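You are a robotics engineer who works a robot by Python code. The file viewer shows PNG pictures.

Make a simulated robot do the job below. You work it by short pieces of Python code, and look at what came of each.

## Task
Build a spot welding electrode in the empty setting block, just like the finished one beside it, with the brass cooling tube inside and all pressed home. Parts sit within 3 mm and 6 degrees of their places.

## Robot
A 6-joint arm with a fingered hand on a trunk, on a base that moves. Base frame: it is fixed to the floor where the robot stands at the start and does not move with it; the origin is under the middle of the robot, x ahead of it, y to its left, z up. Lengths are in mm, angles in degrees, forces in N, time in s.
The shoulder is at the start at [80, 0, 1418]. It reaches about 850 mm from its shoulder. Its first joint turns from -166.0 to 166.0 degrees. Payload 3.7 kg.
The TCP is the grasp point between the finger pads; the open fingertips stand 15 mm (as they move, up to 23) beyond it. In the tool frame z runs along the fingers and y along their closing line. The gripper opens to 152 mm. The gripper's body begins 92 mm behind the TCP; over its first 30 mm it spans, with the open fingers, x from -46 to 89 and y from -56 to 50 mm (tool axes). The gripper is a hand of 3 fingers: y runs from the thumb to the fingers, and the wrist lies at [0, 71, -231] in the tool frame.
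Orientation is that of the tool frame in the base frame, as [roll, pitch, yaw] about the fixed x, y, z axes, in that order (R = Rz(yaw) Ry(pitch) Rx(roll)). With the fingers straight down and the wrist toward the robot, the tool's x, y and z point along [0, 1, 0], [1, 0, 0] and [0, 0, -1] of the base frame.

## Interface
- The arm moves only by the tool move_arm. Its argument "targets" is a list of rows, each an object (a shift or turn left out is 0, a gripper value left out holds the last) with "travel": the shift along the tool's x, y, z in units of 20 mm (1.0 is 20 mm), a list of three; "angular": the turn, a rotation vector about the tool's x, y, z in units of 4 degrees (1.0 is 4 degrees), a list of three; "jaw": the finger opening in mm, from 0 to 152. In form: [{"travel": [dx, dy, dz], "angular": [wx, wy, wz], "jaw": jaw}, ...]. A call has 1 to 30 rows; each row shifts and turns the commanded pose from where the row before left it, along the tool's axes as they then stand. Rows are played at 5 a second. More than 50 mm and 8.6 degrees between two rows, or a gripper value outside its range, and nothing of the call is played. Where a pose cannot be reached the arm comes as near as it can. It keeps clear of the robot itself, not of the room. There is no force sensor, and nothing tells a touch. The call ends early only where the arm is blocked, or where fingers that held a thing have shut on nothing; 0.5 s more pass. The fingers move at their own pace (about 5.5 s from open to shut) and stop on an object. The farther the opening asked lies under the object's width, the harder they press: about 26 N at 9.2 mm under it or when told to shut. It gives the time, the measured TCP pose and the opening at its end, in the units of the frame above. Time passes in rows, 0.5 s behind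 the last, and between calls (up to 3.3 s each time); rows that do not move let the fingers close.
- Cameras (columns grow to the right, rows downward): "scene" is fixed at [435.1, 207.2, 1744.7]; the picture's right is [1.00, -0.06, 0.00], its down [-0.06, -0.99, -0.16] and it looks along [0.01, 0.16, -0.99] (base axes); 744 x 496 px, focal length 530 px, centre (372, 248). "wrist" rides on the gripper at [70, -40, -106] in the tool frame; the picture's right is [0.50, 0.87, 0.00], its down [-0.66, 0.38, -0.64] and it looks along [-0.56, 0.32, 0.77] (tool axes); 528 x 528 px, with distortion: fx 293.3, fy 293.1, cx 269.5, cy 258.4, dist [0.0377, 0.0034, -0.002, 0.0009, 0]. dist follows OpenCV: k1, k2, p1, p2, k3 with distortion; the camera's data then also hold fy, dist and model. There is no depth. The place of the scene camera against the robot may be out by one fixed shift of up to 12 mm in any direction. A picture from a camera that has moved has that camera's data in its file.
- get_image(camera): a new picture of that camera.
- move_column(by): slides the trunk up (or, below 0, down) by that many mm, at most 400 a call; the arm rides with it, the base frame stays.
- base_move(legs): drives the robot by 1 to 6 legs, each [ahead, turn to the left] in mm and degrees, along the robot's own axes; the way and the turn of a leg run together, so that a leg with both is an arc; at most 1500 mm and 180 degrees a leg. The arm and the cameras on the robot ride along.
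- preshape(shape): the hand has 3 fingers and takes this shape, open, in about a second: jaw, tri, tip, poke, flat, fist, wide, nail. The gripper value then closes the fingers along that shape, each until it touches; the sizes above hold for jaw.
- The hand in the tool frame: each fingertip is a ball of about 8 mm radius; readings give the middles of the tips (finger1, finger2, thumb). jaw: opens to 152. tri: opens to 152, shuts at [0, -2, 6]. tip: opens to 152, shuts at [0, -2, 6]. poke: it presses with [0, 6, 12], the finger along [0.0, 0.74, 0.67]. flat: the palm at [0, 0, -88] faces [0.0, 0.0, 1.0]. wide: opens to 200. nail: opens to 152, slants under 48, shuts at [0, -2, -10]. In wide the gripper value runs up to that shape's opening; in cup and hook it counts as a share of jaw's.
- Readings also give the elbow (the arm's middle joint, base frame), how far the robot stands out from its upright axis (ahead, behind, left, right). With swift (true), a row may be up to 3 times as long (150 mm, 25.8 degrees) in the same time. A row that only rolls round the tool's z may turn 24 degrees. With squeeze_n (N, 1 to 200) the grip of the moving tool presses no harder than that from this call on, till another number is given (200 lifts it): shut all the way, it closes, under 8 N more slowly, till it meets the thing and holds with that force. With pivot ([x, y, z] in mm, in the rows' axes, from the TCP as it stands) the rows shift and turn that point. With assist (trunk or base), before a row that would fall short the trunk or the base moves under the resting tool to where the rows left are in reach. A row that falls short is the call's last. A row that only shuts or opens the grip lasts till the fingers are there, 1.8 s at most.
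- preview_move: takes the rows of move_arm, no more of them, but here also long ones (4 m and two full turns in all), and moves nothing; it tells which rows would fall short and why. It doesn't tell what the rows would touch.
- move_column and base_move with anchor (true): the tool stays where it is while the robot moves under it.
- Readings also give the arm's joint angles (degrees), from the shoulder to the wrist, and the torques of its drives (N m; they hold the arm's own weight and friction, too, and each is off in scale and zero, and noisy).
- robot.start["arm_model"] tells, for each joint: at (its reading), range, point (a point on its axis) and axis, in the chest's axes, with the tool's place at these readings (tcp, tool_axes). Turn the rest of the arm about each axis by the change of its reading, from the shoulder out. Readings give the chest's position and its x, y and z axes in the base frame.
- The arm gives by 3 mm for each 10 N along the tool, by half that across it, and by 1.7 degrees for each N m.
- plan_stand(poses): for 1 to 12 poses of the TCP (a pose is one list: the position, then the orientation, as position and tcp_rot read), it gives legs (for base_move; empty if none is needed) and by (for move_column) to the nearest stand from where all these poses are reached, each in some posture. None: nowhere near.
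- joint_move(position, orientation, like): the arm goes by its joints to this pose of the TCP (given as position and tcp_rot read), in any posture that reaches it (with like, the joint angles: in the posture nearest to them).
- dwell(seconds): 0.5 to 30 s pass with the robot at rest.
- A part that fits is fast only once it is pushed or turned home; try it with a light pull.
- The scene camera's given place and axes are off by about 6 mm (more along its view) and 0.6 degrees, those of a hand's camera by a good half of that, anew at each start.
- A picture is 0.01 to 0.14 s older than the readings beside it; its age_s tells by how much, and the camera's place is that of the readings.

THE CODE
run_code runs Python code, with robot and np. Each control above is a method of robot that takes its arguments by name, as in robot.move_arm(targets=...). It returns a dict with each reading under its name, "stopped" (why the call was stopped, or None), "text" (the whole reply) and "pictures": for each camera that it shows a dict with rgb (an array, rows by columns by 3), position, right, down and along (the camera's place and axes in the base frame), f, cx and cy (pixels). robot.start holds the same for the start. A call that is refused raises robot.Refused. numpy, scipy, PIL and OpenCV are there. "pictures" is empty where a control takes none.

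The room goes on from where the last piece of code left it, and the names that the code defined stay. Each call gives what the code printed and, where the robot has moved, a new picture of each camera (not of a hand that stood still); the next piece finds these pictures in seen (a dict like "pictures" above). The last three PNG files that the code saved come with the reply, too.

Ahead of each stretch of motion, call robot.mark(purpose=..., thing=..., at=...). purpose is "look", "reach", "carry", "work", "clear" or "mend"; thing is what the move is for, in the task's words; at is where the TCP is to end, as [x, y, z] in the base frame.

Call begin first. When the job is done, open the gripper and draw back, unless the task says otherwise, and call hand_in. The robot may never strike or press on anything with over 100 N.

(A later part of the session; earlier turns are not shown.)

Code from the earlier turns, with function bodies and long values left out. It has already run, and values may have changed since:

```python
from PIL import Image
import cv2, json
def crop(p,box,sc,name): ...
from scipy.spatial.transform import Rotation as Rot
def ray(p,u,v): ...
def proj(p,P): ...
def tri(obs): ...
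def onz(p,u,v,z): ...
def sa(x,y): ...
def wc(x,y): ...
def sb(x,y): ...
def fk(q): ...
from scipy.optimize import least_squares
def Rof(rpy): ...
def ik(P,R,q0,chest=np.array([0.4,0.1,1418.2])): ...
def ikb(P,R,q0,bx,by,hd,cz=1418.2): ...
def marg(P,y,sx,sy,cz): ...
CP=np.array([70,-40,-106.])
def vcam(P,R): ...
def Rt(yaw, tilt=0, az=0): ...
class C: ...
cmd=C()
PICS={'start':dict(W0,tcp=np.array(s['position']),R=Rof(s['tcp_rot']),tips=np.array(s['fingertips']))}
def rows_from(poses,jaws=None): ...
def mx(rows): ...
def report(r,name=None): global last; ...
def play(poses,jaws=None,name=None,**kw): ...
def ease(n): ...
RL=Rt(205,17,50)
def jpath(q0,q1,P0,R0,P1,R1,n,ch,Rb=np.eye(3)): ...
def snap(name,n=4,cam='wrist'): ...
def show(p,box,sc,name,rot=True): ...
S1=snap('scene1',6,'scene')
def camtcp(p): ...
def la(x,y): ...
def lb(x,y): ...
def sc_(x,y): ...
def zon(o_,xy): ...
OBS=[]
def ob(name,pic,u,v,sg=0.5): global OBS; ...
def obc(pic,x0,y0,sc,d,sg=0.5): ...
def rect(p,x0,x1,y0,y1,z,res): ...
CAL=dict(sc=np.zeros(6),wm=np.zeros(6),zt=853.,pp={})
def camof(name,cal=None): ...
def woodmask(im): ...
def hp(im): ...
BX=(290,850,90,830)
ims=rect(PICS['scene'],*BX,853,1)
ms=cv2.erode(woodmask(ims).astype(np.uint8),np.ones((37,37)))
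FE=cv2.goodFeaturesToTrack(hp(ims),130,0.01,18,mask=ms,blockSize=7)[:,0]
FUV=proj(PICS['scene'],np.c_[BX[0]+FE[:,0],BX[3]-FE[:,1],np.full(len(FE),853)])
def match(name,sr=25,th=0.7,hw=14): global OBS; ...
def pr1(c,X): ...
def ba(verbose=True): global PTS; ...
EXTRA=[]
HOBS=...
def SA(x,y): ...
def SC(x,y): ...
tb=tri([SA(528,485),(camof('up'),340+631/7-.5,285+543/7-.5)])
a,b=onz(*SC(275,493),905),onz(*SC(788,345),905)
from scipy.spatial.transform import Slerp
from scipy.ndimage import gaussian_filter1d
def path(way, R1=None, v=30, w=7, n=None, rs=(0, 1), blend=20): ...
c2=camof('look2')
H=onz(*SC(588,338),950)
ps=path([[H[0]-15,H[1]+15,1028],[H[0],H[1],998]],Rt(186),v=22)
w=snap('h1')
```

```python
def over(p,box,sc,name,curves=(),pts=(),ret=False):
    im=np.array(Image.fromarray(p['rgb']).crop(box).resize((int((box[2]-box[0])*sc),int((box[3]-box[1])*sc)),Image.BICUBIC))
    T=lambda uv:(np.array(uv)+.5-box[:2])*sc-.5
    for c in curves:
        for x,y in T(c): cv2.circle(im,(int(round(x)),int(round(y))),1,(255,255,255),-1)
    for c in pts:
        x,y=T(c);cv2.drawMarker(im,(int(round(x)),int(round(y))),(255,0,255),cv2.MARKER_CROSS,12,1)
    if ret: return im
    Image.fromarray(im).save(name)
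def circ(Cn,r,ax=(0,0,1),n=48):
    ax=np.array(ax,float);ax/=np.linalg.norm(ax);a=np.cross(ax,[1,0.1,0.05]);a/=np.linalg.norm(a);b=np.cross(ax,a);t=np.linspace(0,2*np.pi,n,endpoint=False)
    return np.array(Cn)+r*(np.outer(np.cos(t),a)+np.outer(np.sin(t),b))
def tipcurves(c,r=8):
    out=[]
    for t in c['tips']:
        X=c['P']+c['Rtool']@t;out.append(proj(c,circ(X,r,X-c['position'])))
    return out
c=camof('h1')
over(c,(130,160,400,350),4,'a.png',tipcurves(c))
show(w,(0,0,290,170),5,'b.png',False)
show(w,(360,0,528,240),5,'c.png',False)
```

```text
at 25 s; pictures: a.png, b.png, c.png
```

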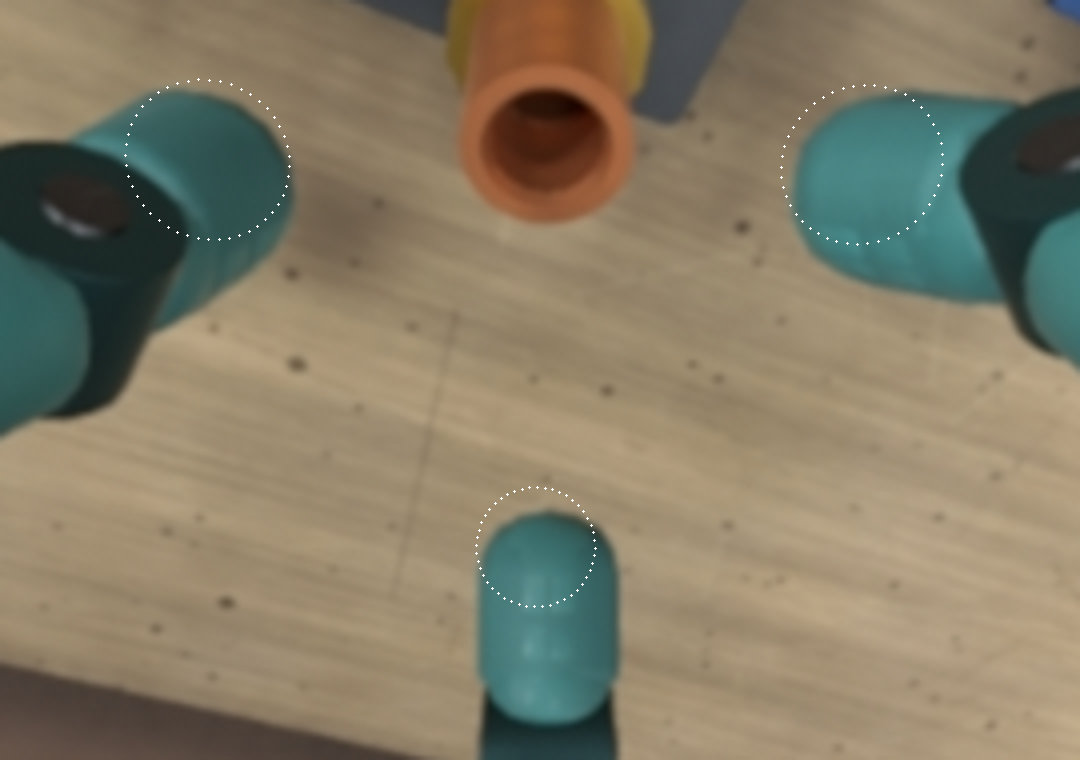

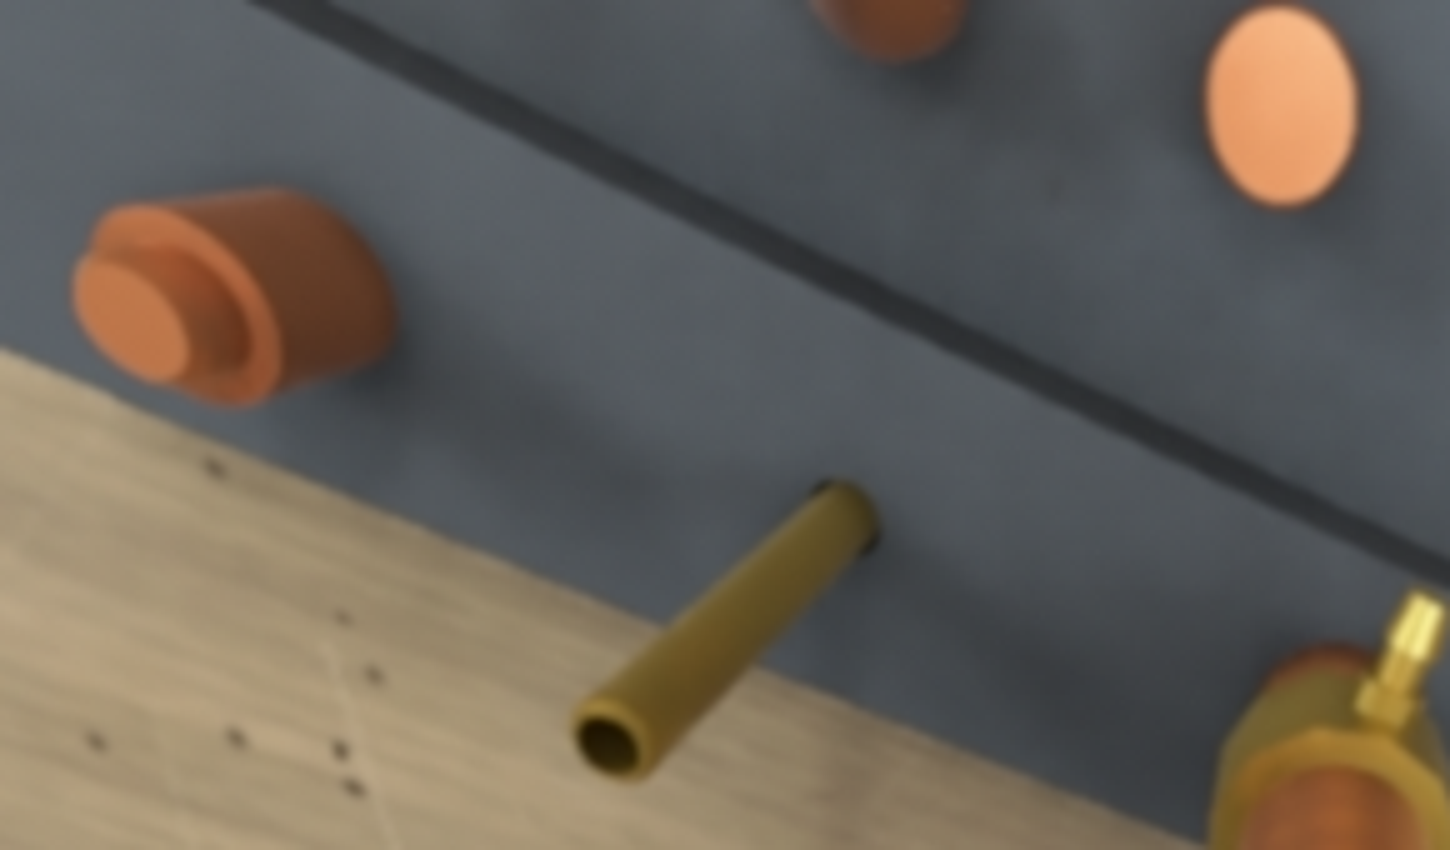

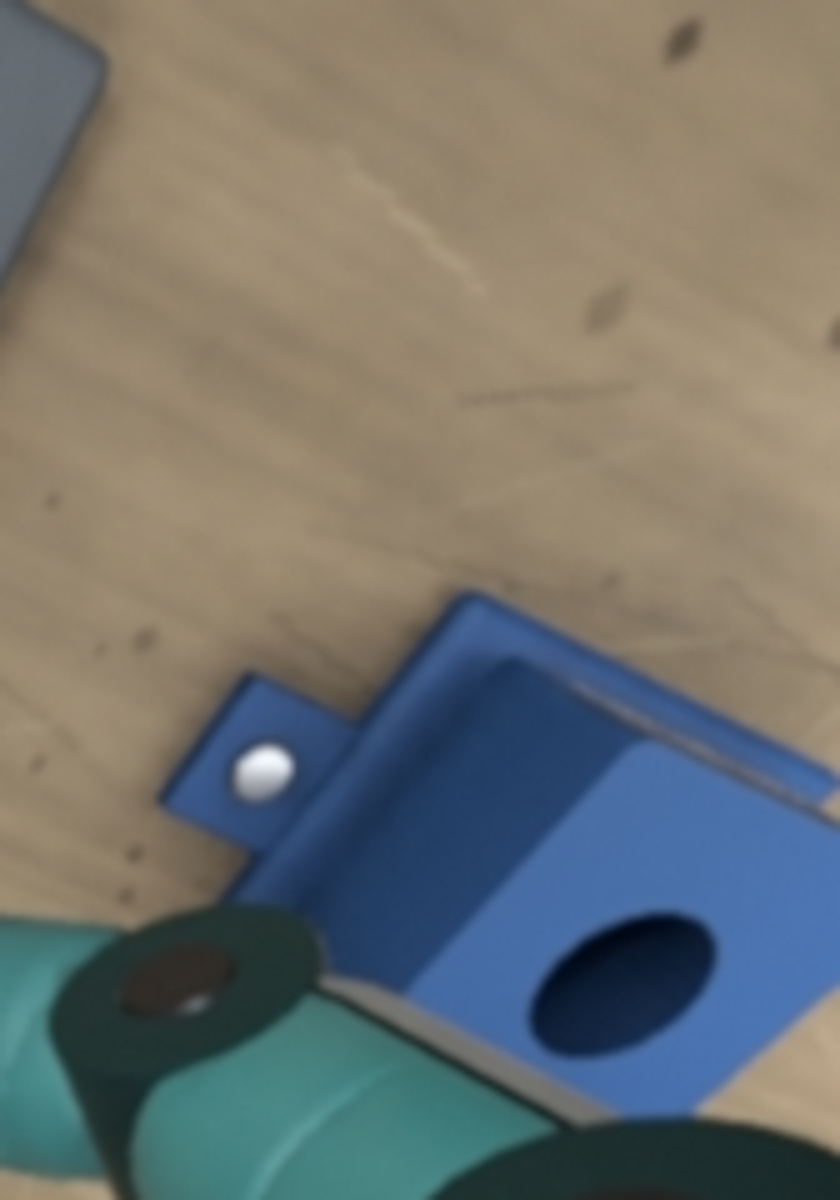

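```python
obc('h1',0,0,5,{'flat':(1282,106),'shank':(132,321),'tubetop':(609,741)},0.3)
obc('h1',360,0,5,{'hole':(622,984),'b-':(264,773)},0.4)
obc('h1',170,60,5,{'htop':(483,677),'nip':(576,292)},0.3)
obc('scene',400,200,14,{'htop':(588,338),'nip':(275,493)},0.3)
obc('up',340,285,7,{'nip':(802,492)},0.8)
OBS=[o for o in OBS if o[0] not in('c--','c+-','c++','c-+','sc--','sc+-','sc-+')]
def fingerline(p,rows):
    im=p['rgb'].astype(float);g=im[...,1]-im[...,0];out=[]
    for v in rows:
        pr=g[v-1:v+2].mean(0);e=[]
        for sg in(-1,1):
            u=267
            while pr[u]>0:u+=sg
            hi,lo=pr[u-4*sg],pr[u+3*sg];th=(hi+lo)/2;u-=4*sg
            while pr[u+sg]>th:u+=sg
            e.append(u+sg*(pr[u]-th)/(pr[u]-pr[u+sg]))
        out.append((np.mean(e),v,e[1]-e[0]))
    return np.array(out)
FL=fingerline(PICS['h1'],[310,325,370,395,450,480,510]);print(FL)
print(fingerline(PICS['look1'],[358,395,415,470,500]))
def toolray(cal,u,v,name='h1'):
    c=camof(name,cal);o,d=ray(c,u,v);return c['Rtool'].T@(o-c['P']),c['Rtool'].T@d
def ex1(cal,X):
    n=np.array([0.5,0.866,0]);r=[]
    for (u,v,_),dist,off in zip(FL[[0,2,4,6]],[152,150,145,135],[-0.6,-0.5,-0.3,-0.1]):
        o,d=toolray(cal,u,v);r.append(((o+d*dist)@n-off)/0.4)
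    return np.array(r)
EXTRA=[ex1]
match('h1',5,0.6)
ba()
c=camof('h1')
over(c,(130,110,400,350),4,'a.png',tipcurves(c)+[proj(c,circ(PTS['htop'],12.5)),proj(c,circ(PTS['htop'],9))])
c=camof('look2');over(c,(0,100,528,400),2.5,'b.png',tipcurves(c))
```

```text
[[266.55 310.    34.55]
 [266.58 325.    34.86]
 [266.62 370.    37.24]
 [266.36 395.    38.82]
 [266.28 450.    49.3 ]
 [266.16 480.    55.82]
 [266.06 510.    61.  ]]
[[266.74 358.    29.77]
 [266.54 395.    32.63]
 [266.57 415.    36.78]
 [266.42 470.    49.66]
 [313.58 500.   151.27]]
h1 matches 43 shift [0.02 0.05]
rms 0.41 sc [ 4.73 -9.33 19.94 -0.3  -0.63  0.06] wm [-0.88  0.42  2.83 -0.23 -0.03 -0.28] +- [0.9  0.41 2.1  0.1  0.09 0.18] zt 844.8 +- 2.4
   h1 [-1.35 -0.63 -0.48 -0.14  0.04  0.1 ]
   look1 [-0.95  0.78  2.31  0.2  -0.01 -0.18]
   look2 [-0.06  0.32 -0.19 -0.01  0.02  0.05]
   start [ 0.    0.26  0.9   0.03 -0.05  0.06]
   up [ 0.3   0.1  -0.2  -0.01  0.    0.03]
   flat [511.74 307.26 872.45] [1.11 0.79 2.46]
   point [529.95 260.8  882.9 ] [1.44 1.1  2.5 ]
   shank [599.06 219.   908.88] [1.54 1.24 2.49]
   t1 [463.05 370.79 848.03] [1.18 0.84 2.54]
   t2 [512.73 158.88 847.15] [1.66 1.43 2.58]
   st [584.01 177.13 870.3 ] [1.83 1.55 2.6 ]
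   tubetop [584.53 282.19 958.18] [1.56 0.97 2.87]
   hole [494.54 512.14 891.49] [0.77 0.94 2.46]
   b- [506.34 461.83 854.52] [0.87 0.83 2.54]
   b+ [482.11 562.33 855.54] [1.15 1.61 3.37]
   sb- [519.76 671.27 851.1 ] [1.24 2.   3.15]
   htop [568.97 356.61 945.57] [1.32 0.96 3.13]
   nip [536.9  347.39 906.43] [1.08 0.78 2.65]
at 25 s; pictures: a.png, b.png
```

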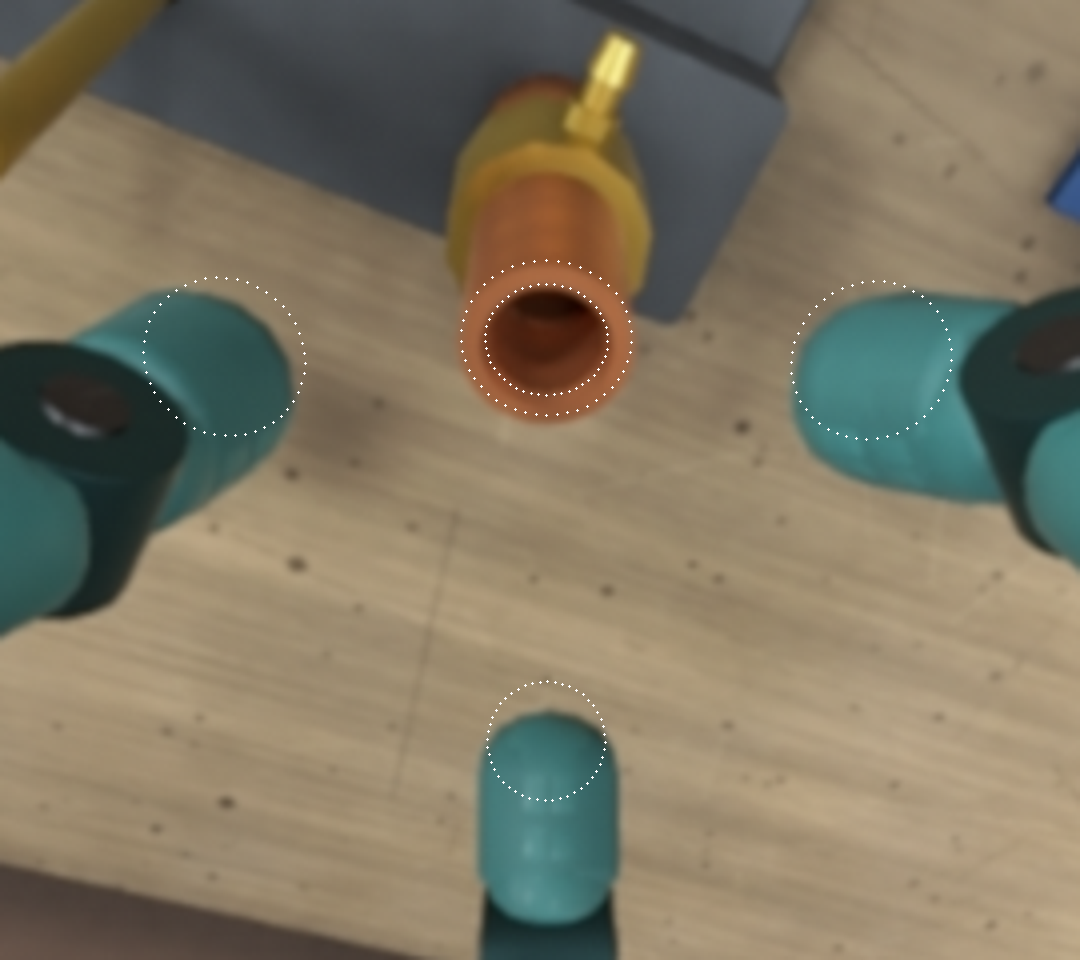

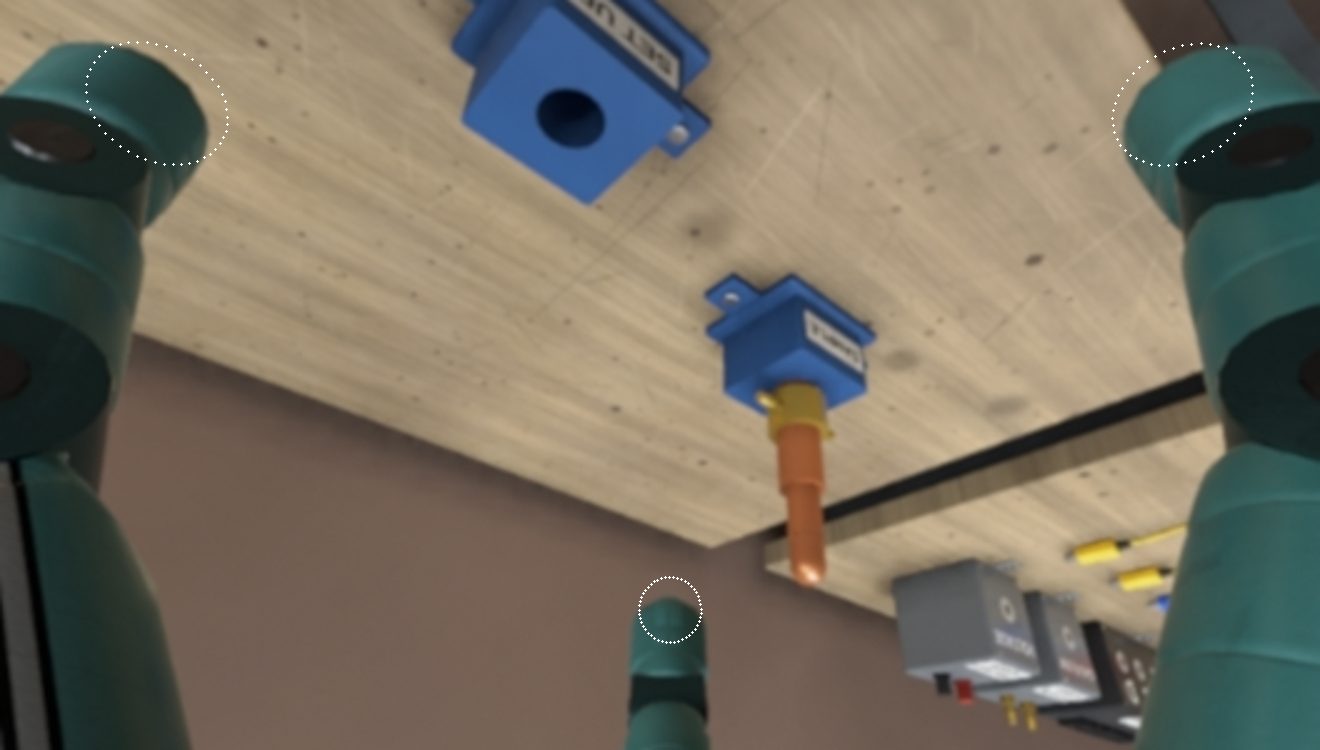

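```python
ps=path([[cmd.P[0]+1.8,cmd.P[1]+0.3,936]],v=14)
r=play(ps,42)
w=snap('h2');print(camtcp(w)[0]-cmd.P)
match('h2',8,0.6);ba(False)
c=camof('h2')
over(c,(170,130,370,340),5,'a.png',tipcurves(c)+[proj(c,circ(PTS['htop'],12.5)),proj(c,circ(PTS['htop'],9))])
```

```text
t 25.9 stopped None pos [565.5 356.6 947.5] rot [179.9, 0.0, -174.1] meas-cmd [-2.79 -0.59 11.5 ] [ 0.1   0.01 -0.1 ] w 42.4
   q [64.3, 54.7, 0.0, 14.5, -40.0, -80.4, -68.9] tau [1.12, 18.04, 3.17, 4.83, -0.87, -0.22, -0.29] chest [36.0, 200.9, 1472.3] tips [[25.1, 14.0, 5.8], [-24.7, 13.6, 4.9], [-0.4, -29.6, 6.8]]
[-1.6  -0.55  8.92]
h2 matches 32 shift [-1.08  0.17]
rms 0.41 sc [ 5.61 -9.34 18.71 -0.25 -0.59  0.12] wm [-1.05  0.31  3.04 -0.28 -0.02 -0.34] +- [0.88 0.37 2.07 0.09 0.08 0.17] zt 845.0 +- 2.3
at 26 s; pictures: scene, wrist, a.png
```

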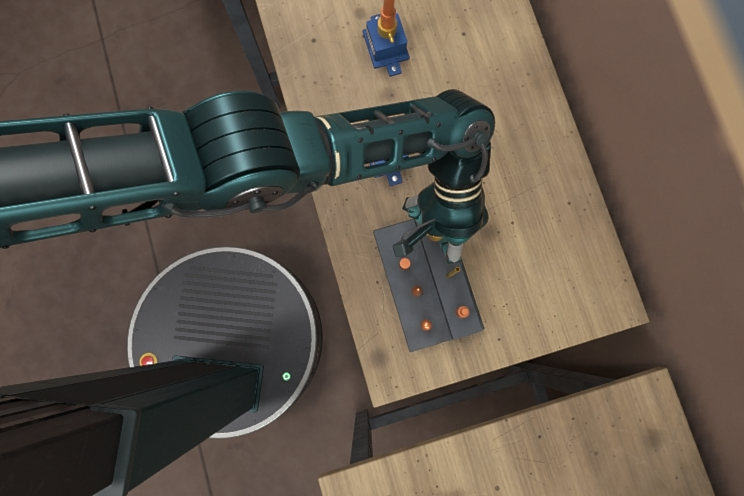

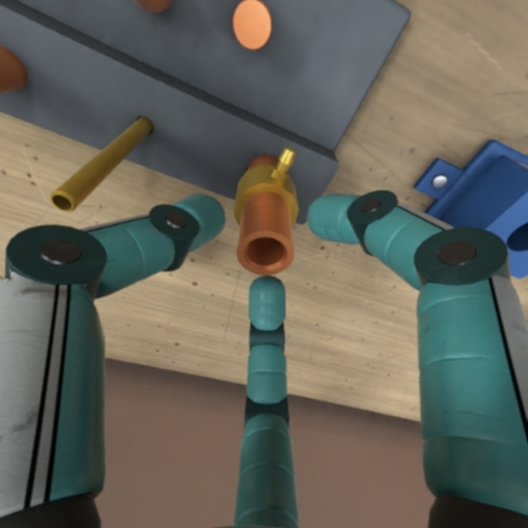

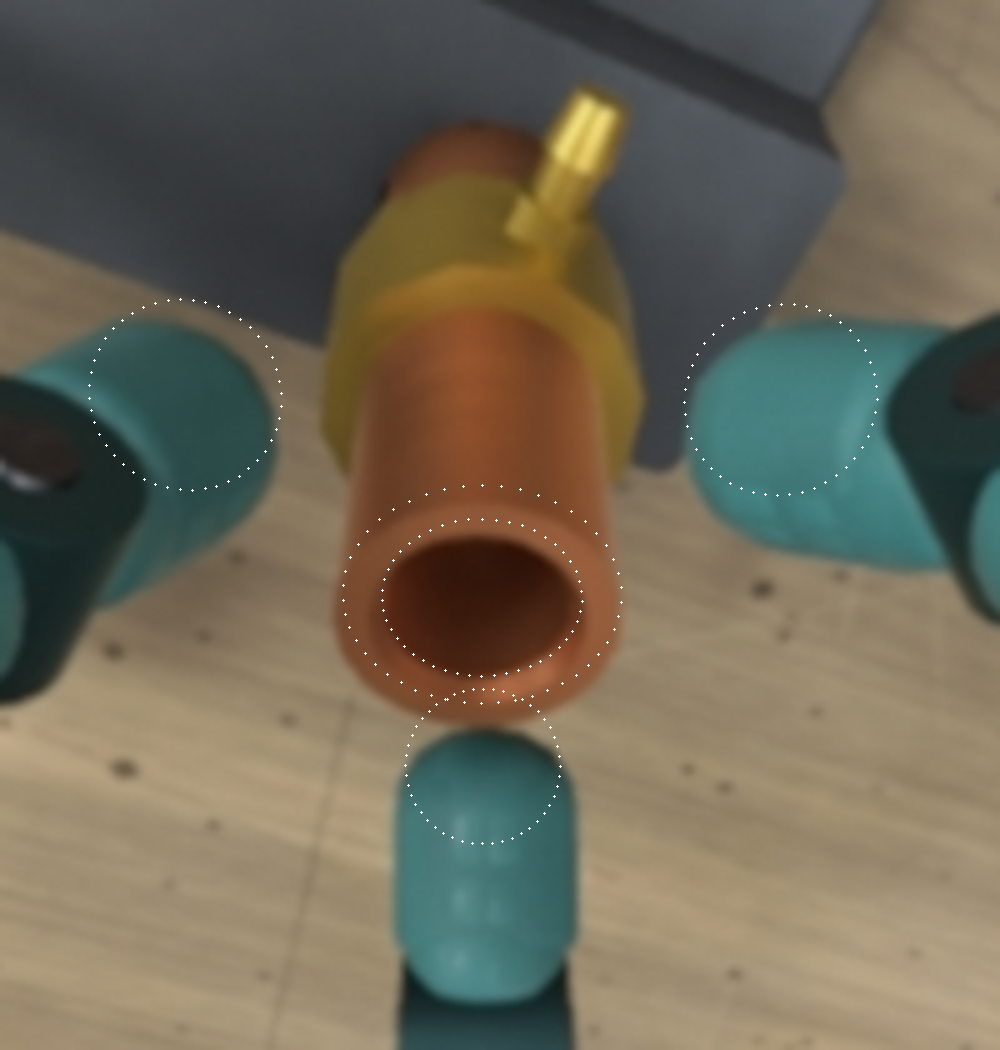

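```python
print(r['text'])
SX,SY=35.7+80*0.1672,201.2+80*0.9859
for cz in (1470,1450,1430,1410,1390):
    o=[]
    for nm,P,y in [('hold',[568,357,934],186),('hup',[568,357,1000],190),('hup',[560,380,1010],200),('blk',[494,512,945],277),('blkup',[494,512,1010],277),('hi',[494,512,1090],250),('tube',[584,282,935],240),('shank',[599,219,890],240),('cap',[540,203,865],240)]:
        o.append(f"{nm} {marg(P,y,SX,SY,cz):.0f}")
    print(cz,o)
obc('h2',170,130,5,{'htop':(478,610),'nip':(606,92)},0.3)
ba()
show(PICS['h2'],(0,0,290,230),4,'a.png',False)
```

```text
t: 25.9
position: [565.5, 356.6, 947.5]
tcp_rot: [179.9, 0.0, -174.1]
gripper_width: 42.4
shape: jaw
fingertips: [[25.1, 14.0, 5.8], [-24.7, 13.6, 4.9], [-0.4, -29.6, 6.8]]
joint angles: [64.3, 54.7, 0.0, 14.5, -40.0, -80.4, -68.9]
joint torques: [1.12, 18.04, 3.17, 4.83, -0.87, -0.22, -0.29]
elbow: [336.2, 362.2, 1305.3]
out of reach, approached as far as the arm can: row 5 (row 5: the arm is stretched; short by 5.0 mm and 0.0 degrees)
joints allow a turn about the tool's z of: [0.0, -80.0]
trunk travel left (down, up): [-832.0, 8.0]
robot x, y, heading: [34.3, 202.2, 80.6]
stands out: [372.0, 268.0, 304.0, 554.0]
chest position: [36.0, 200.9, 1472.3]
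chest axes: [[0.1672, 0.9859, -0.0001], [-0.9859, 0.1672, 0.0006], [0.0006, 0.0, 1.0]]
1470 ['hold -5', 'hup 14', 'hup 19', 'blk 19', 'blkup 15', 'hi 19', 'tube 19', 'shank 5', 'cap 17']
1450 ['hold 2', 'hup 15', 'hup 16', 'blk 18', 'blkup 14', 'hi 16', 'tube 21', 'shank 10', 'cap 20']
1430 ['hold 8', 'hup 12', 'hup 13', 'blk 16', 'blkup 13', 'hi 13', 'tube 23', 'shank 14', 'cap 23']
1410 ['hold 12', 'hup 9', 'hup 10', 'blk 15', 'blkup 12', 'hi 11', 'tube 25', 'shank 17', 'cap 21']
1390 ['hold 15', 'hup 6', 'hup 8', 'blk 14', 'blkup 11', 'hi 8', 'tube 26', 'shank 20', 'cap 20']
rms 0.42 sc [ 5.07 -9.93 18.41 -0.21 -0.63  0.13] wm [-1.1   0.31  2.93 -0.3  -0.02 -0.34] +- [0.88 0.37 2.05 0.09 0.08 0.17] zt 845.2 +- 2.2
   h1 [-1.41 -0.21 -0.29 -0.16  0.09  0.11]
   h2 [-0.45 -0.58  0.89  0.06 -0.05 -0.  ]
   look1 [-0.99  0.89  2.38  0.19 -0.02 -0.18]
   look2 [-0.11  0.41 -0.16 -0.01  0.01  0.04]
   start [ 0.09  0.26  0.82  0.04 -0.04  0.07]
   up [ 0.32  0.09 -0.33  0.    0.02  0.03]
   flat [511.73 307.82 872.89] [0.99 0.65 2.32]
   point [529.89 261.54 883.36] [1.32 0.95 2.36]
   shank [598.96 219.88 909.35] [1.37 1.03 2.37]
   t1 [463.01 371.3  848.5 ] [1.11 0.75 2.39]
   t2 [512.78 159.84 847.65] [1.54 1.22 2.43]
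   st [583.89 178.13 870.85] [1.68 1.37 2.45]
   tubetop [584.34 282.87 958.77] [1.43 0.81 2.76]
   hole [494.28 512.4  892.05] [0.66 0.88 2.32]
   b- [506.1  462.22 855.05] [0.75 0.77 2.39]
   b+ [481.83 562.57 856.  ] [1.08 1.58 3.25]
   sb- [519.31 671.48 851.57] [1.15 1.94 3.03]
   htop [568.15 356.39 948.07] [1.05 0.75 2.45]
   nip [536.67 348.07 906.88] [0.94 0.66 2.52]
at 26 s; pictures: a.png
```

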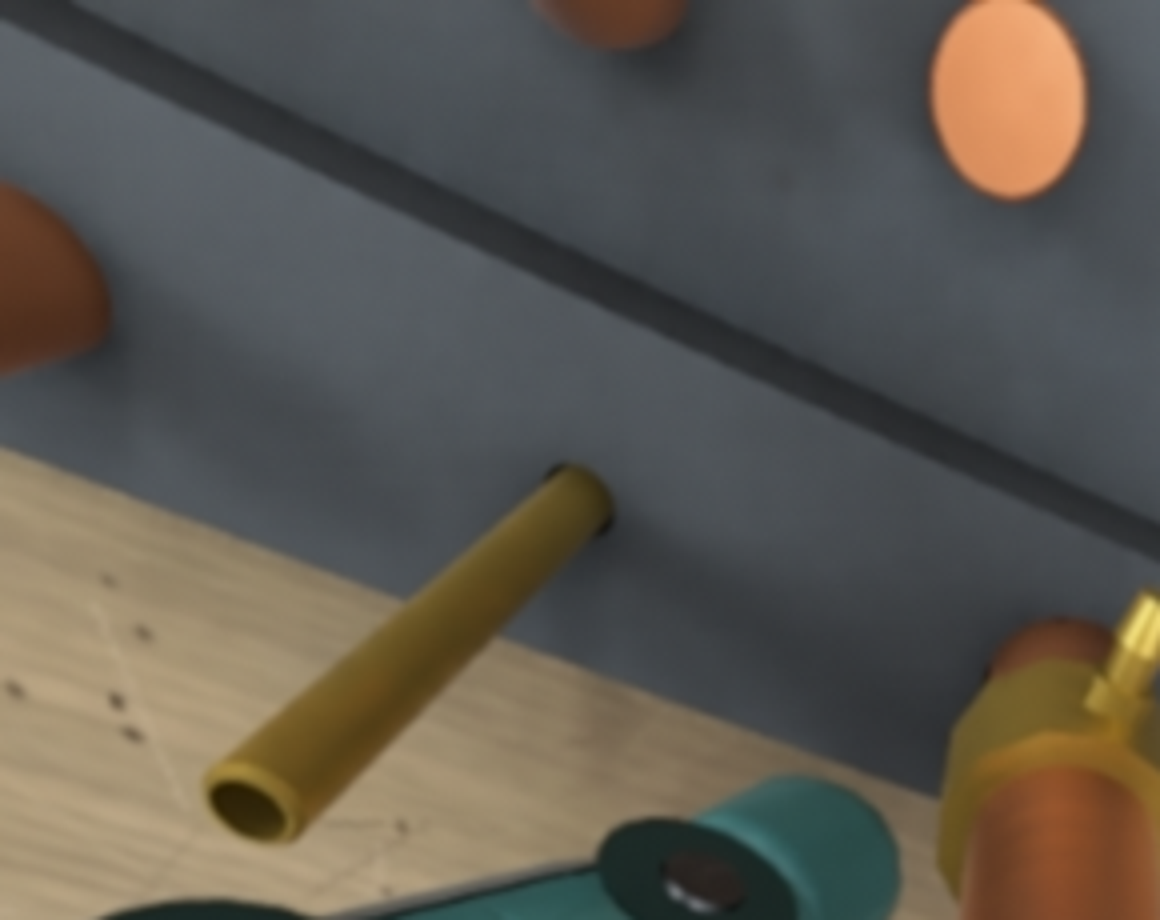

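```python
obc('h2',0,0,4,{'flat':(1009,96),'tubetop':(250,808)},0.3)
r=robot.move_column(by=-50,anchor=True);report(r)
w=snap('h3');match('h3',6,0.6)
show(w,(170,130,370,340),5,'a.png',False)
ba(False);c=camof('h3');print(c['P'],camof('h2')['P'],camof('h1')['P'],PTS['htop'],PTS['tubetop'])
print(robot.preview_move(targets=[{'travel':[0,0,0]}]))
```

```text
t 27.4 stopped None pos [565.6 355.9 948.2] rot [-180.0, 0.1, -174.1] meas-cmd [-2.69 -1.29 12.2 ] [ 0.01 -0.1  -0.1 ] w 42.0
   q [64.3, 45.7, 0.0, 45.4, -39.7, -97.3, -82.8] tau [1.51, 19.41, 2.87, 5.34, -0.85, -0.02, -0.3] chest [34.3, 201.2, 1422.2] tips [[24.8, 14.8, 6.3], [-25.8, 14.6, 6.1], [-0.4, -29.6, 6.8]]
h3 matches 33 shift [ 1.21 -0.  ]
rms 0.43 sc [ 5.09 -9.25 19.2  -0.27 -0.64  0.15] wm [-1.02  0.22  3.27 -0.29 -0.04 -0.36] +- [0.87 0.36 2.07 0.08 0.08 0.16] zt 844.8 +- 2.2
[566.23 356.08 946.59] [566.41 356.14 945.9 ] [565.91 355.9  998.9 ] [568.58 356.59 947.39] [585.06 282.88 957.9 ]
{'stopped': None, 'text': 'every row is in reach\nfingertips at the last pose, as now bent (base frame): [[539.0, 369.0, 941.0], [589.0, 374.0, 941.0], [569.0, 327.0, 941.0]]', 'every row is in reach': '', 'fingertips at the last pose, as now bent (base frame)': [[539.0, 369.0, 941.0], [589.0, 374.0, 941.0], [569.0, 327.0, 941.0]], 'pictures': {}}
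at 27 s; pictures: scene, wrist, a.png
```

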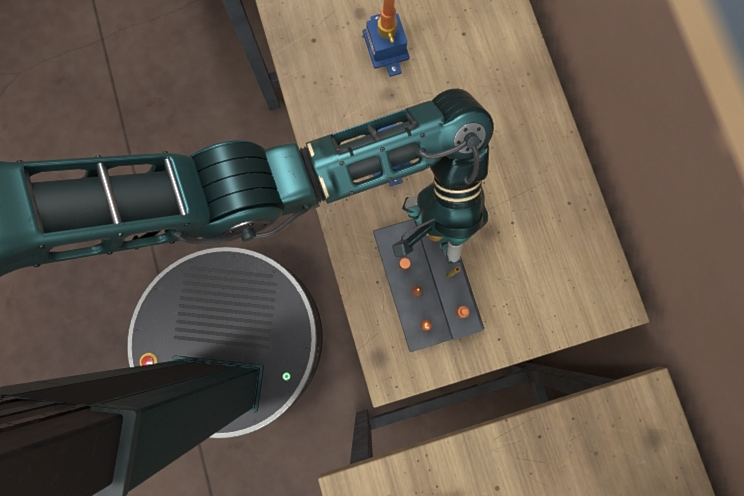

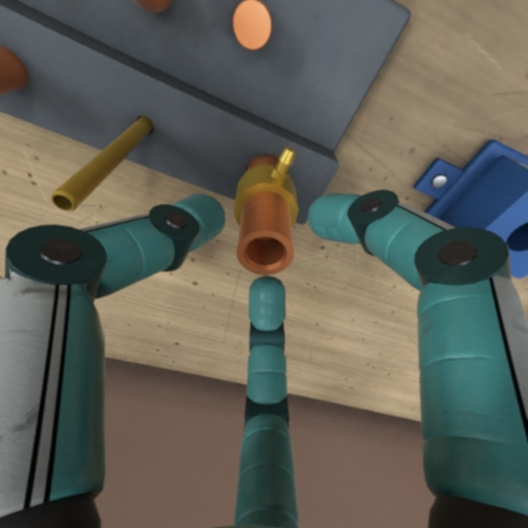

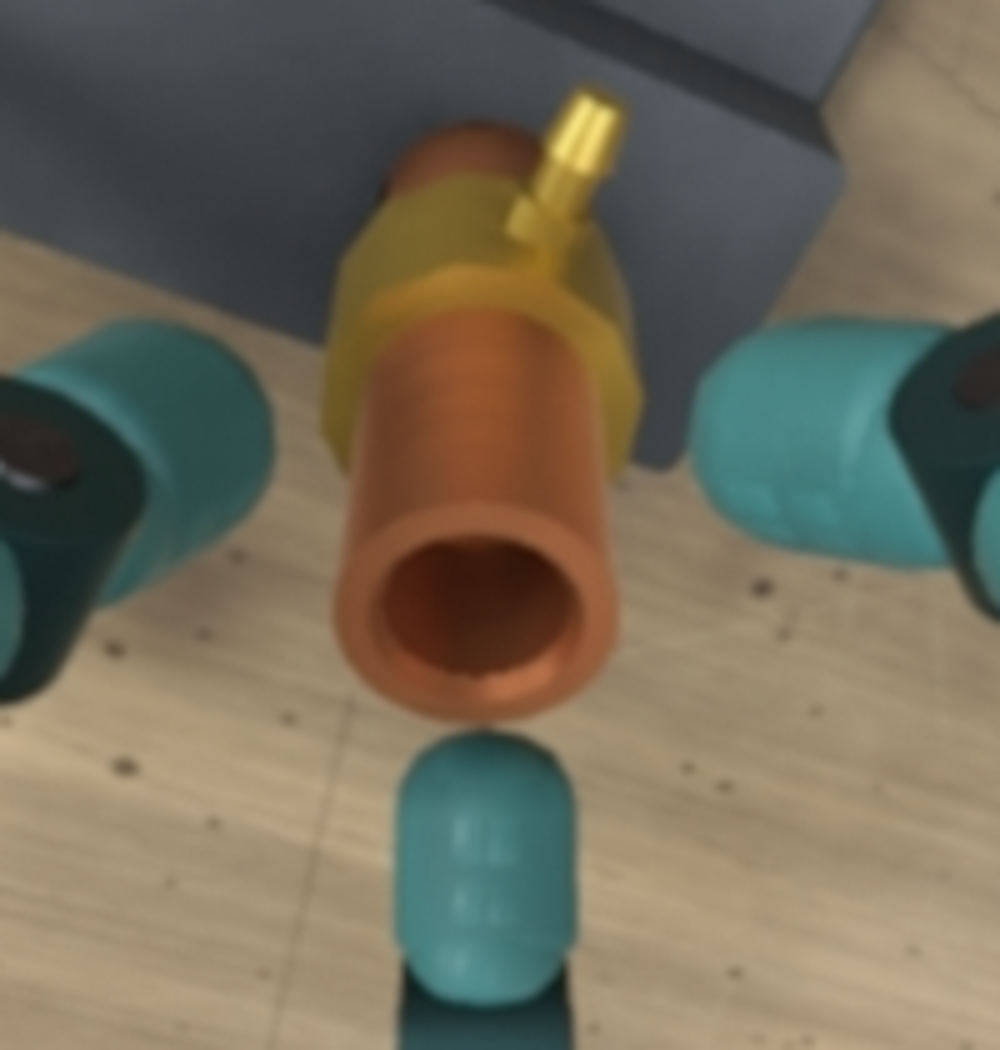

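```python
cmd.P=np.array([566.2,356.1,946.6]);cmd.R=Rt(185.9)
ps=path([[567.9,356.3,937]],n=2);ps+=[ps[-1]]
r=play(ps,[None,None,0])
w=snap('h4');match('h4',6,0.6)
show(w,(170,130,370,340),5,'a.png',False)
ba(False);c=camof('h4');print(c['P'],PTS['htop'])
def tipc(t):
    t=np.array(t);A=2*(t[1:,:2]-t[0,:2]);b=(t[1:,:2]**2).sum(1)-(t[0,:2]**2).sum();x=np.linalg.solve(A,b);return x,np.linalg.norm(t[0,:2]-x)
print(tipc(r['fingertips']))
```

```text
t 30.6 stopped None pos [566.2 357.4 936.5] rot [-180.0, 0.0, -174.1] meas-cmd [-1.7  1.1 -0.5] [-0. -0. -0.] w 20.6
   q [64.3, 46.8, 0.0, 40.8, -39.5, -94.6, -80.6] tau [0.93, 20.58, 2.96, 5.86, -0.93, 0.0, -0.28] chest [34.7, 201.2, 1422.4] tips [[15.4, 9.1, 5.7], [-13.6, 8.3, 6.1], [0.2, -17.9, 5.3]]
h4 matches 22 shift [ 0.35 -0.18]
rms 0.43 sc [ 5.23 -9.29 18.76 -0.25 -0.63  0.15] wm [-1.03  0.24  3.3  -0.29 -0.03 -0.36] +- [0.87 0.35 2.07 0.08 0.08 0.16] zt 844.9 +- 2.2
[567.93 356.65 936.26] [568.44 356.64 947.42]
(array([ 1.16, -0.66]), np.float64(17.265680177360206))
at 31 s; pictures: scene, wrist, a.png
```

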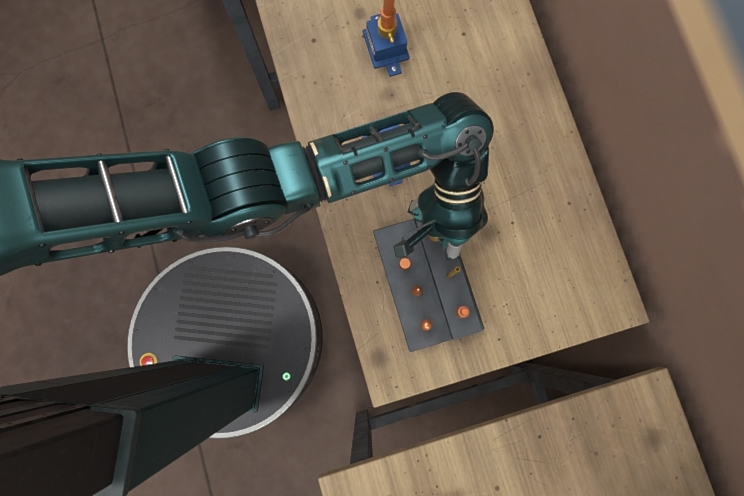

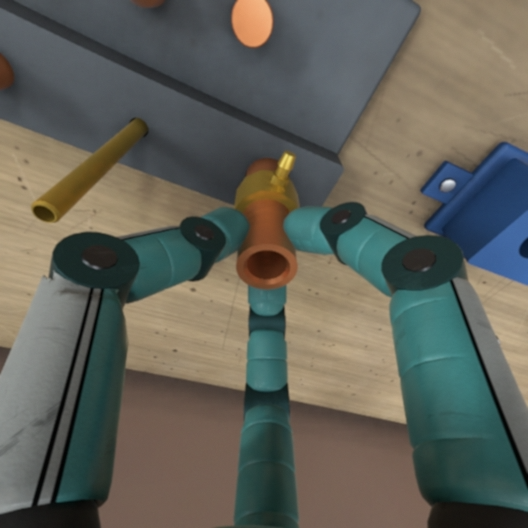

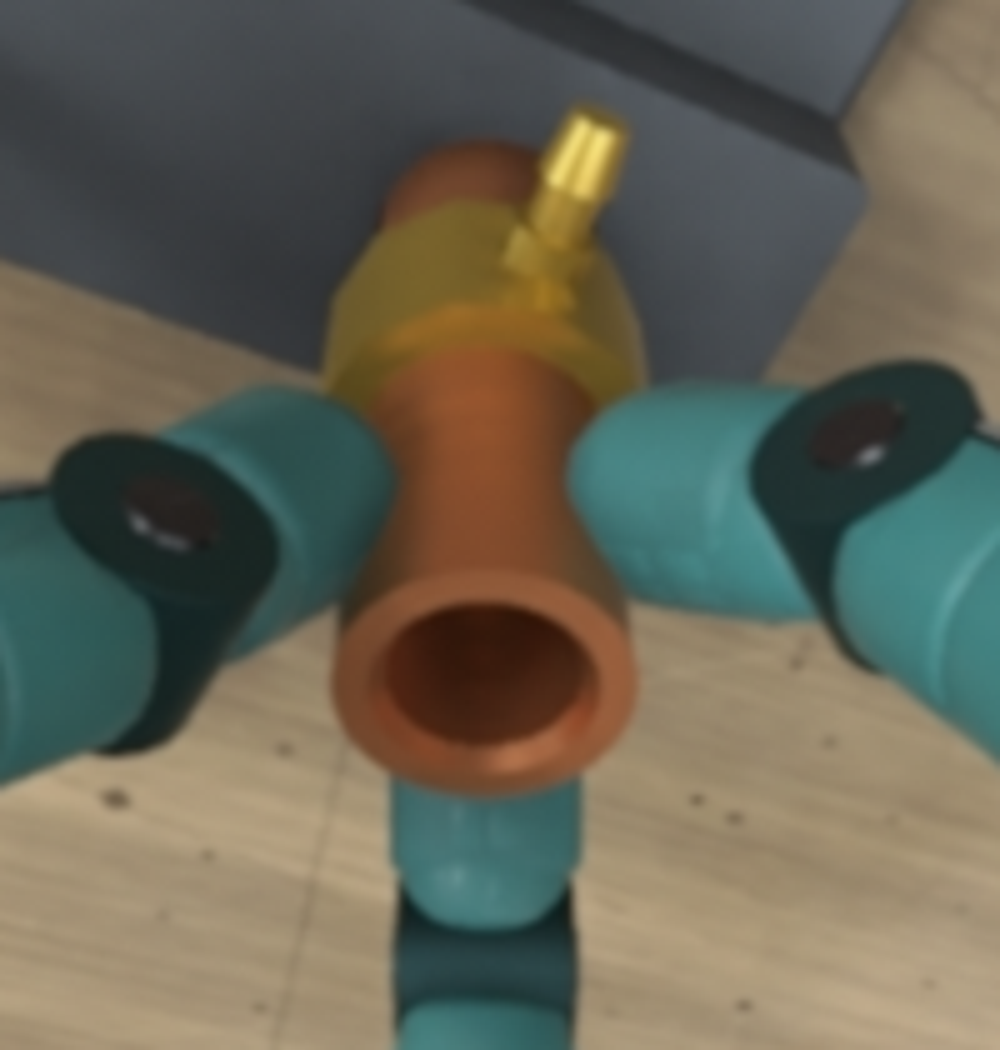

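```python
Hh=PTS['hole'];print(Hh)
robot.mark(purpose="carry",thing="electrode holder into the empty setting block",at=[float(Hh[0]),float(Hh[1]),942])
P0=cmd.P.copy()
ps=path([[P0[0],P0[1],1004],[Hh[0],Hh[1],998]],Rt(185.9+90),v=20,w=7.5,rs=(0.17,1),blend=30)
print(len(ps),mx(rows_from(ps)))
pv=robot.preview_move(targets=rows_from(ps));print(pv['text'])
if 'every row' in pv['text']:
    r=play(ps)
    w=snap('h5');match('h5',10,0.6);ba(False);c=camof('h5');print(c['P'],c['P']-cmd.P,tipc(r['fingertips']))
    over(c,(170,100,370,310),5,'a.png',[proj(c,circ(PTS['hole'],11.5))])
```

```text
[494.41 512.56 891.54]
20 (np.float64(15.199816882682743), np.float64(7.228915662650618))
every row is in reach
fingertips at the last pose, as now bent (base frame): [[486.0, 497.0, 993.0], [484.0, 526.0, 993.0], [512.0, 515.0, 994.0]]
t 35.1 stopped None pos [494.7 513.5 999.1] rot [179.9, 0.1, -84.1] meas-cmd [0.29 0.94 1.1 ] [0.09 0.11 0.  ] w 20.5
   q [49.5, 28.0, 0.0, 90.3, -15.7, -81.5, -157.9] tau [1.39, 18.3, 3.39, 6.55, -0.48, 0.99, -0.3] chest [35.0, 201.3, 1421.4] tips [[15.4, 9.1, 5.7], [-13.6, 8.3, 6.1], [-0.2, -17.0, 5.0]]
h5 matches 19 shift [ 0.56 -0.85]
rms 0.43 sc [ 4.79 -9.99 18.14 -0.2  -0.64  0.11] wm [-0.77  0.26  3.91 -0.29 -0.03 -0.33] +- [0.67 0.33 1.95 0.07 0.06 0.14] zt 844.1 +- 2.1
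[494.98 512.72 998.61] [0.57 0.16 0.61] (array([ 1.14, -0.09]), np.float64(16.962867742508642))
at 35 s; pictures: scene, wrist, a.png
```

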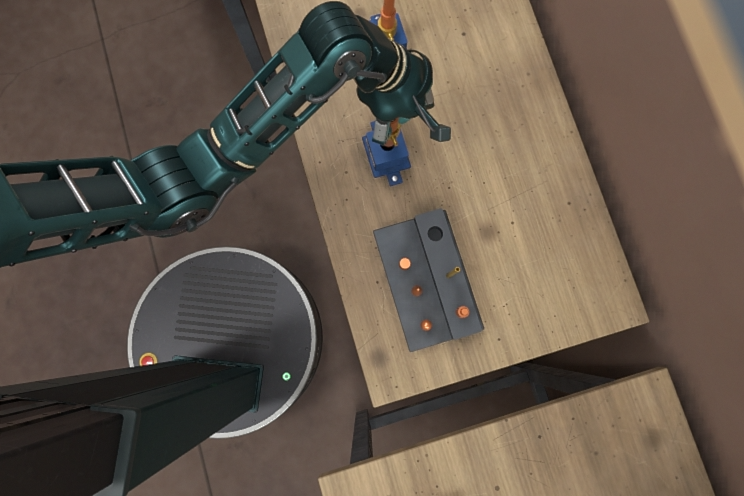

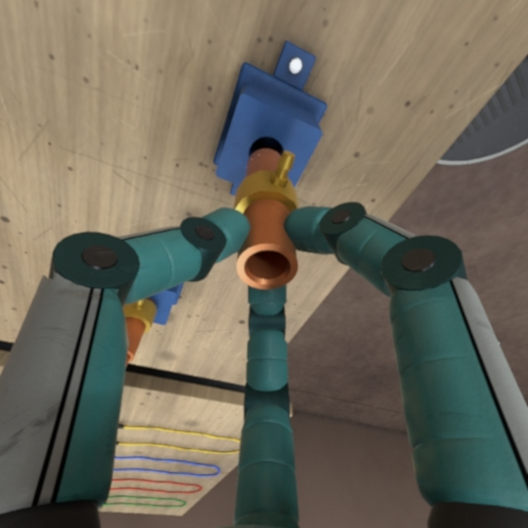

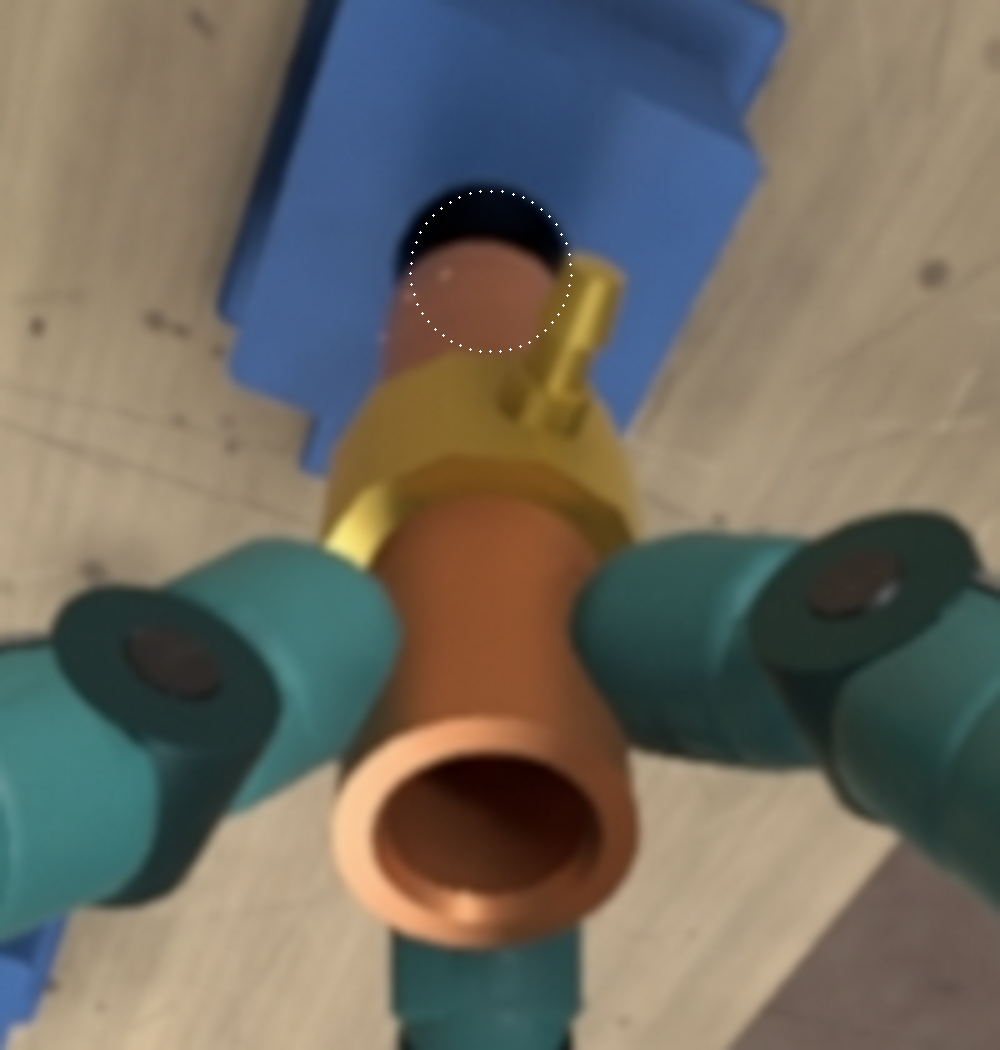

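```python
from scipy.ndimage import map_coordinates
def edges(p,uv,nrm,sr=3,wt=None):
    im=p['rgb'].astype(float);ts=np.arange(-sr-1,sr+1.01,0.25);out=[];st=[]
    for a,n in zip(uv,nrm):
        tg=np.array([-n[1],n[0]])
        pr=np.mean([[map_coordinates(im[...,k],[a[1]+ts*n[1]+o*tg[1],a[0]+ts*n[0]+o*tg[0]],order=1) for k in range(3)] for o in(-.7,0,.7)],0)
        g=gaussian_filter1d(pr,2.5,axis=1,order=1,mode='nearest')
        g=np.linalg.norm(g,axis=0) if wt is None else np.array(wt)@g
        i=4+g[4:-4].argmax();den=g[i-1]-2*g[i]+g[i+1];d=np.clip(.5*(g[i-1]-g[i+1])/den,-1,1) if den<0 else 0
        out.append(a+n*(ts[i]+.25*d));st.append(g[i])
    return np.array(out),np.array(st)
def fitcirc(name,Cn,r,sr=3,wt=None,keep=None,ax=(0,0,1),n=60,fixr=False):
    c=camof(name);Cn=np.array(Cn,float);ax=np.array(ax,float)
    for it in range(2):
        uv=proj(c,circ(Cn,r,ax,n));tg=np.roll(uv,-1,0)-np.roll(uv,1,0);nr=np.c_[tg[:,1],-tg[:,0]];nr/=np.linalg.norm(nr,axis=1)[:,None]
        m=uv.mean(0);nr*=np.sign(((uv-m)*nr).sum(1))[:,None]
        an=np.degrees(np.arctan2(-(uv-m)[:,1],(uv-m)[:,0]))%360
        k=np.ones(n,bool) if keep is None else np.any([((an-a)%360)<=((b-a)%360) for a,b in keep],0)
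        E,st=edges(c,uv[k],nr[k],sr if it==0 else 1.25,wt)
        X=[]
        for e in E:
            o,d=ray(c,*e);X.append(o+d*((Cn-o)@ax)/(d@ax))
        X=np.array(X);mk=lambda x:np.array([x[0],x[1],Cn[2]-((x[:2]-Cn[:2])@ax[:2])/ax[2]])
        f=least_squares(lambda x:np.r_[np.linalg.norm(X-mk(x),axis=1)-(r if fixr else x[2]),1e-3*(x[2]-r)],[Cn[0],Cn[1],r],loss='cauchy',f_scale=0.15)
        Cn=mk(f.x);r=f.x[2]
    return Cn,r,proj(c,Cn)[0],E,np.median(np.abs(f.fun))
for k,kp in [('scene',None),('look1',None),('look2',None),('h1',None),('h5',[(15,185)])]:
    Cn,rr,uv,E,e=fitcirc(k,PTS['hole'],11.7,3,(0.2,0.4,1),kp);print(k,Cn,round(rr,2),uv,round(e,2));ob('hole',k,*uv,0.2 if kp is None else 0.3)
for k in('h1','h2','h3'):
    Cn,rr,uv,E,e=fitcirc(k,PTS['htop'],12.5,2,(-.5,1,0),[(170,10)]);print(k,Cn,round(rr,2),uv,round(e,2))
for k in('scene','h1','h2','h3','h4'):
    Cn,rr,uv,E,e=fitcirc(k,PTS['flat'],9,2,(-1,-.3,0),[(130,50)] if k in('h2','h3','h4') else None);print(k,Cn,round(rr,2),uv,round(e,2));ob('flat',k,*uv,0.3)
S5=snap('scene5',6,'scene')
show(S5,(355,105,425,190),10,'a.png',False)
show(PICS['h5'],(205,30,335,200),6,'b.png',False)
show(S1,(360,0,415,60),14,'c.png',False)
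```

```text
scene [494.96 513.49 890.85] 12.32 [386.91 143.61] 0.05
look1 [494.76 513.22 890.85] 12.41 [227.84 146.59] 0.05
look2 [494.53 513.25 890.85] 12.41 [227.95 147.41] 0.04
h1 [494.82 513.38 890.85] 12.48 [483.73 197.23] 0.06
h5 [495.26 513.6  890.85] 12.47 [266.03 154.62] 0.05
h1 [569.06 357.35 946.74] 12.73 [266.13 196.6 ] 0.04
h2 [569.52 357.42 946.74] 12.81 [265.03 253.88] 0.03
h3 [569.72 357.52 946.74] 12.85 [264.82 253.55] 0.03
scene [512.16 308.03 871.64] 8.93 [404.57 262.85] 0.07
h1 [512.04 308.03 871.64] 8.83 [255.82  21.22] 0.04
h2 [512.34 307.87 871.64] 8.76 [251.72  24.6 ] 0.03
h3 [512.28 307.82 871.64] 8.79 [251.74  24.86] 0.03
h4 [512.26 307.75 871.64] 8.77 [251.78  20.68] 0.04
at 35 s; pictures: a.png, b.png, c.png
```

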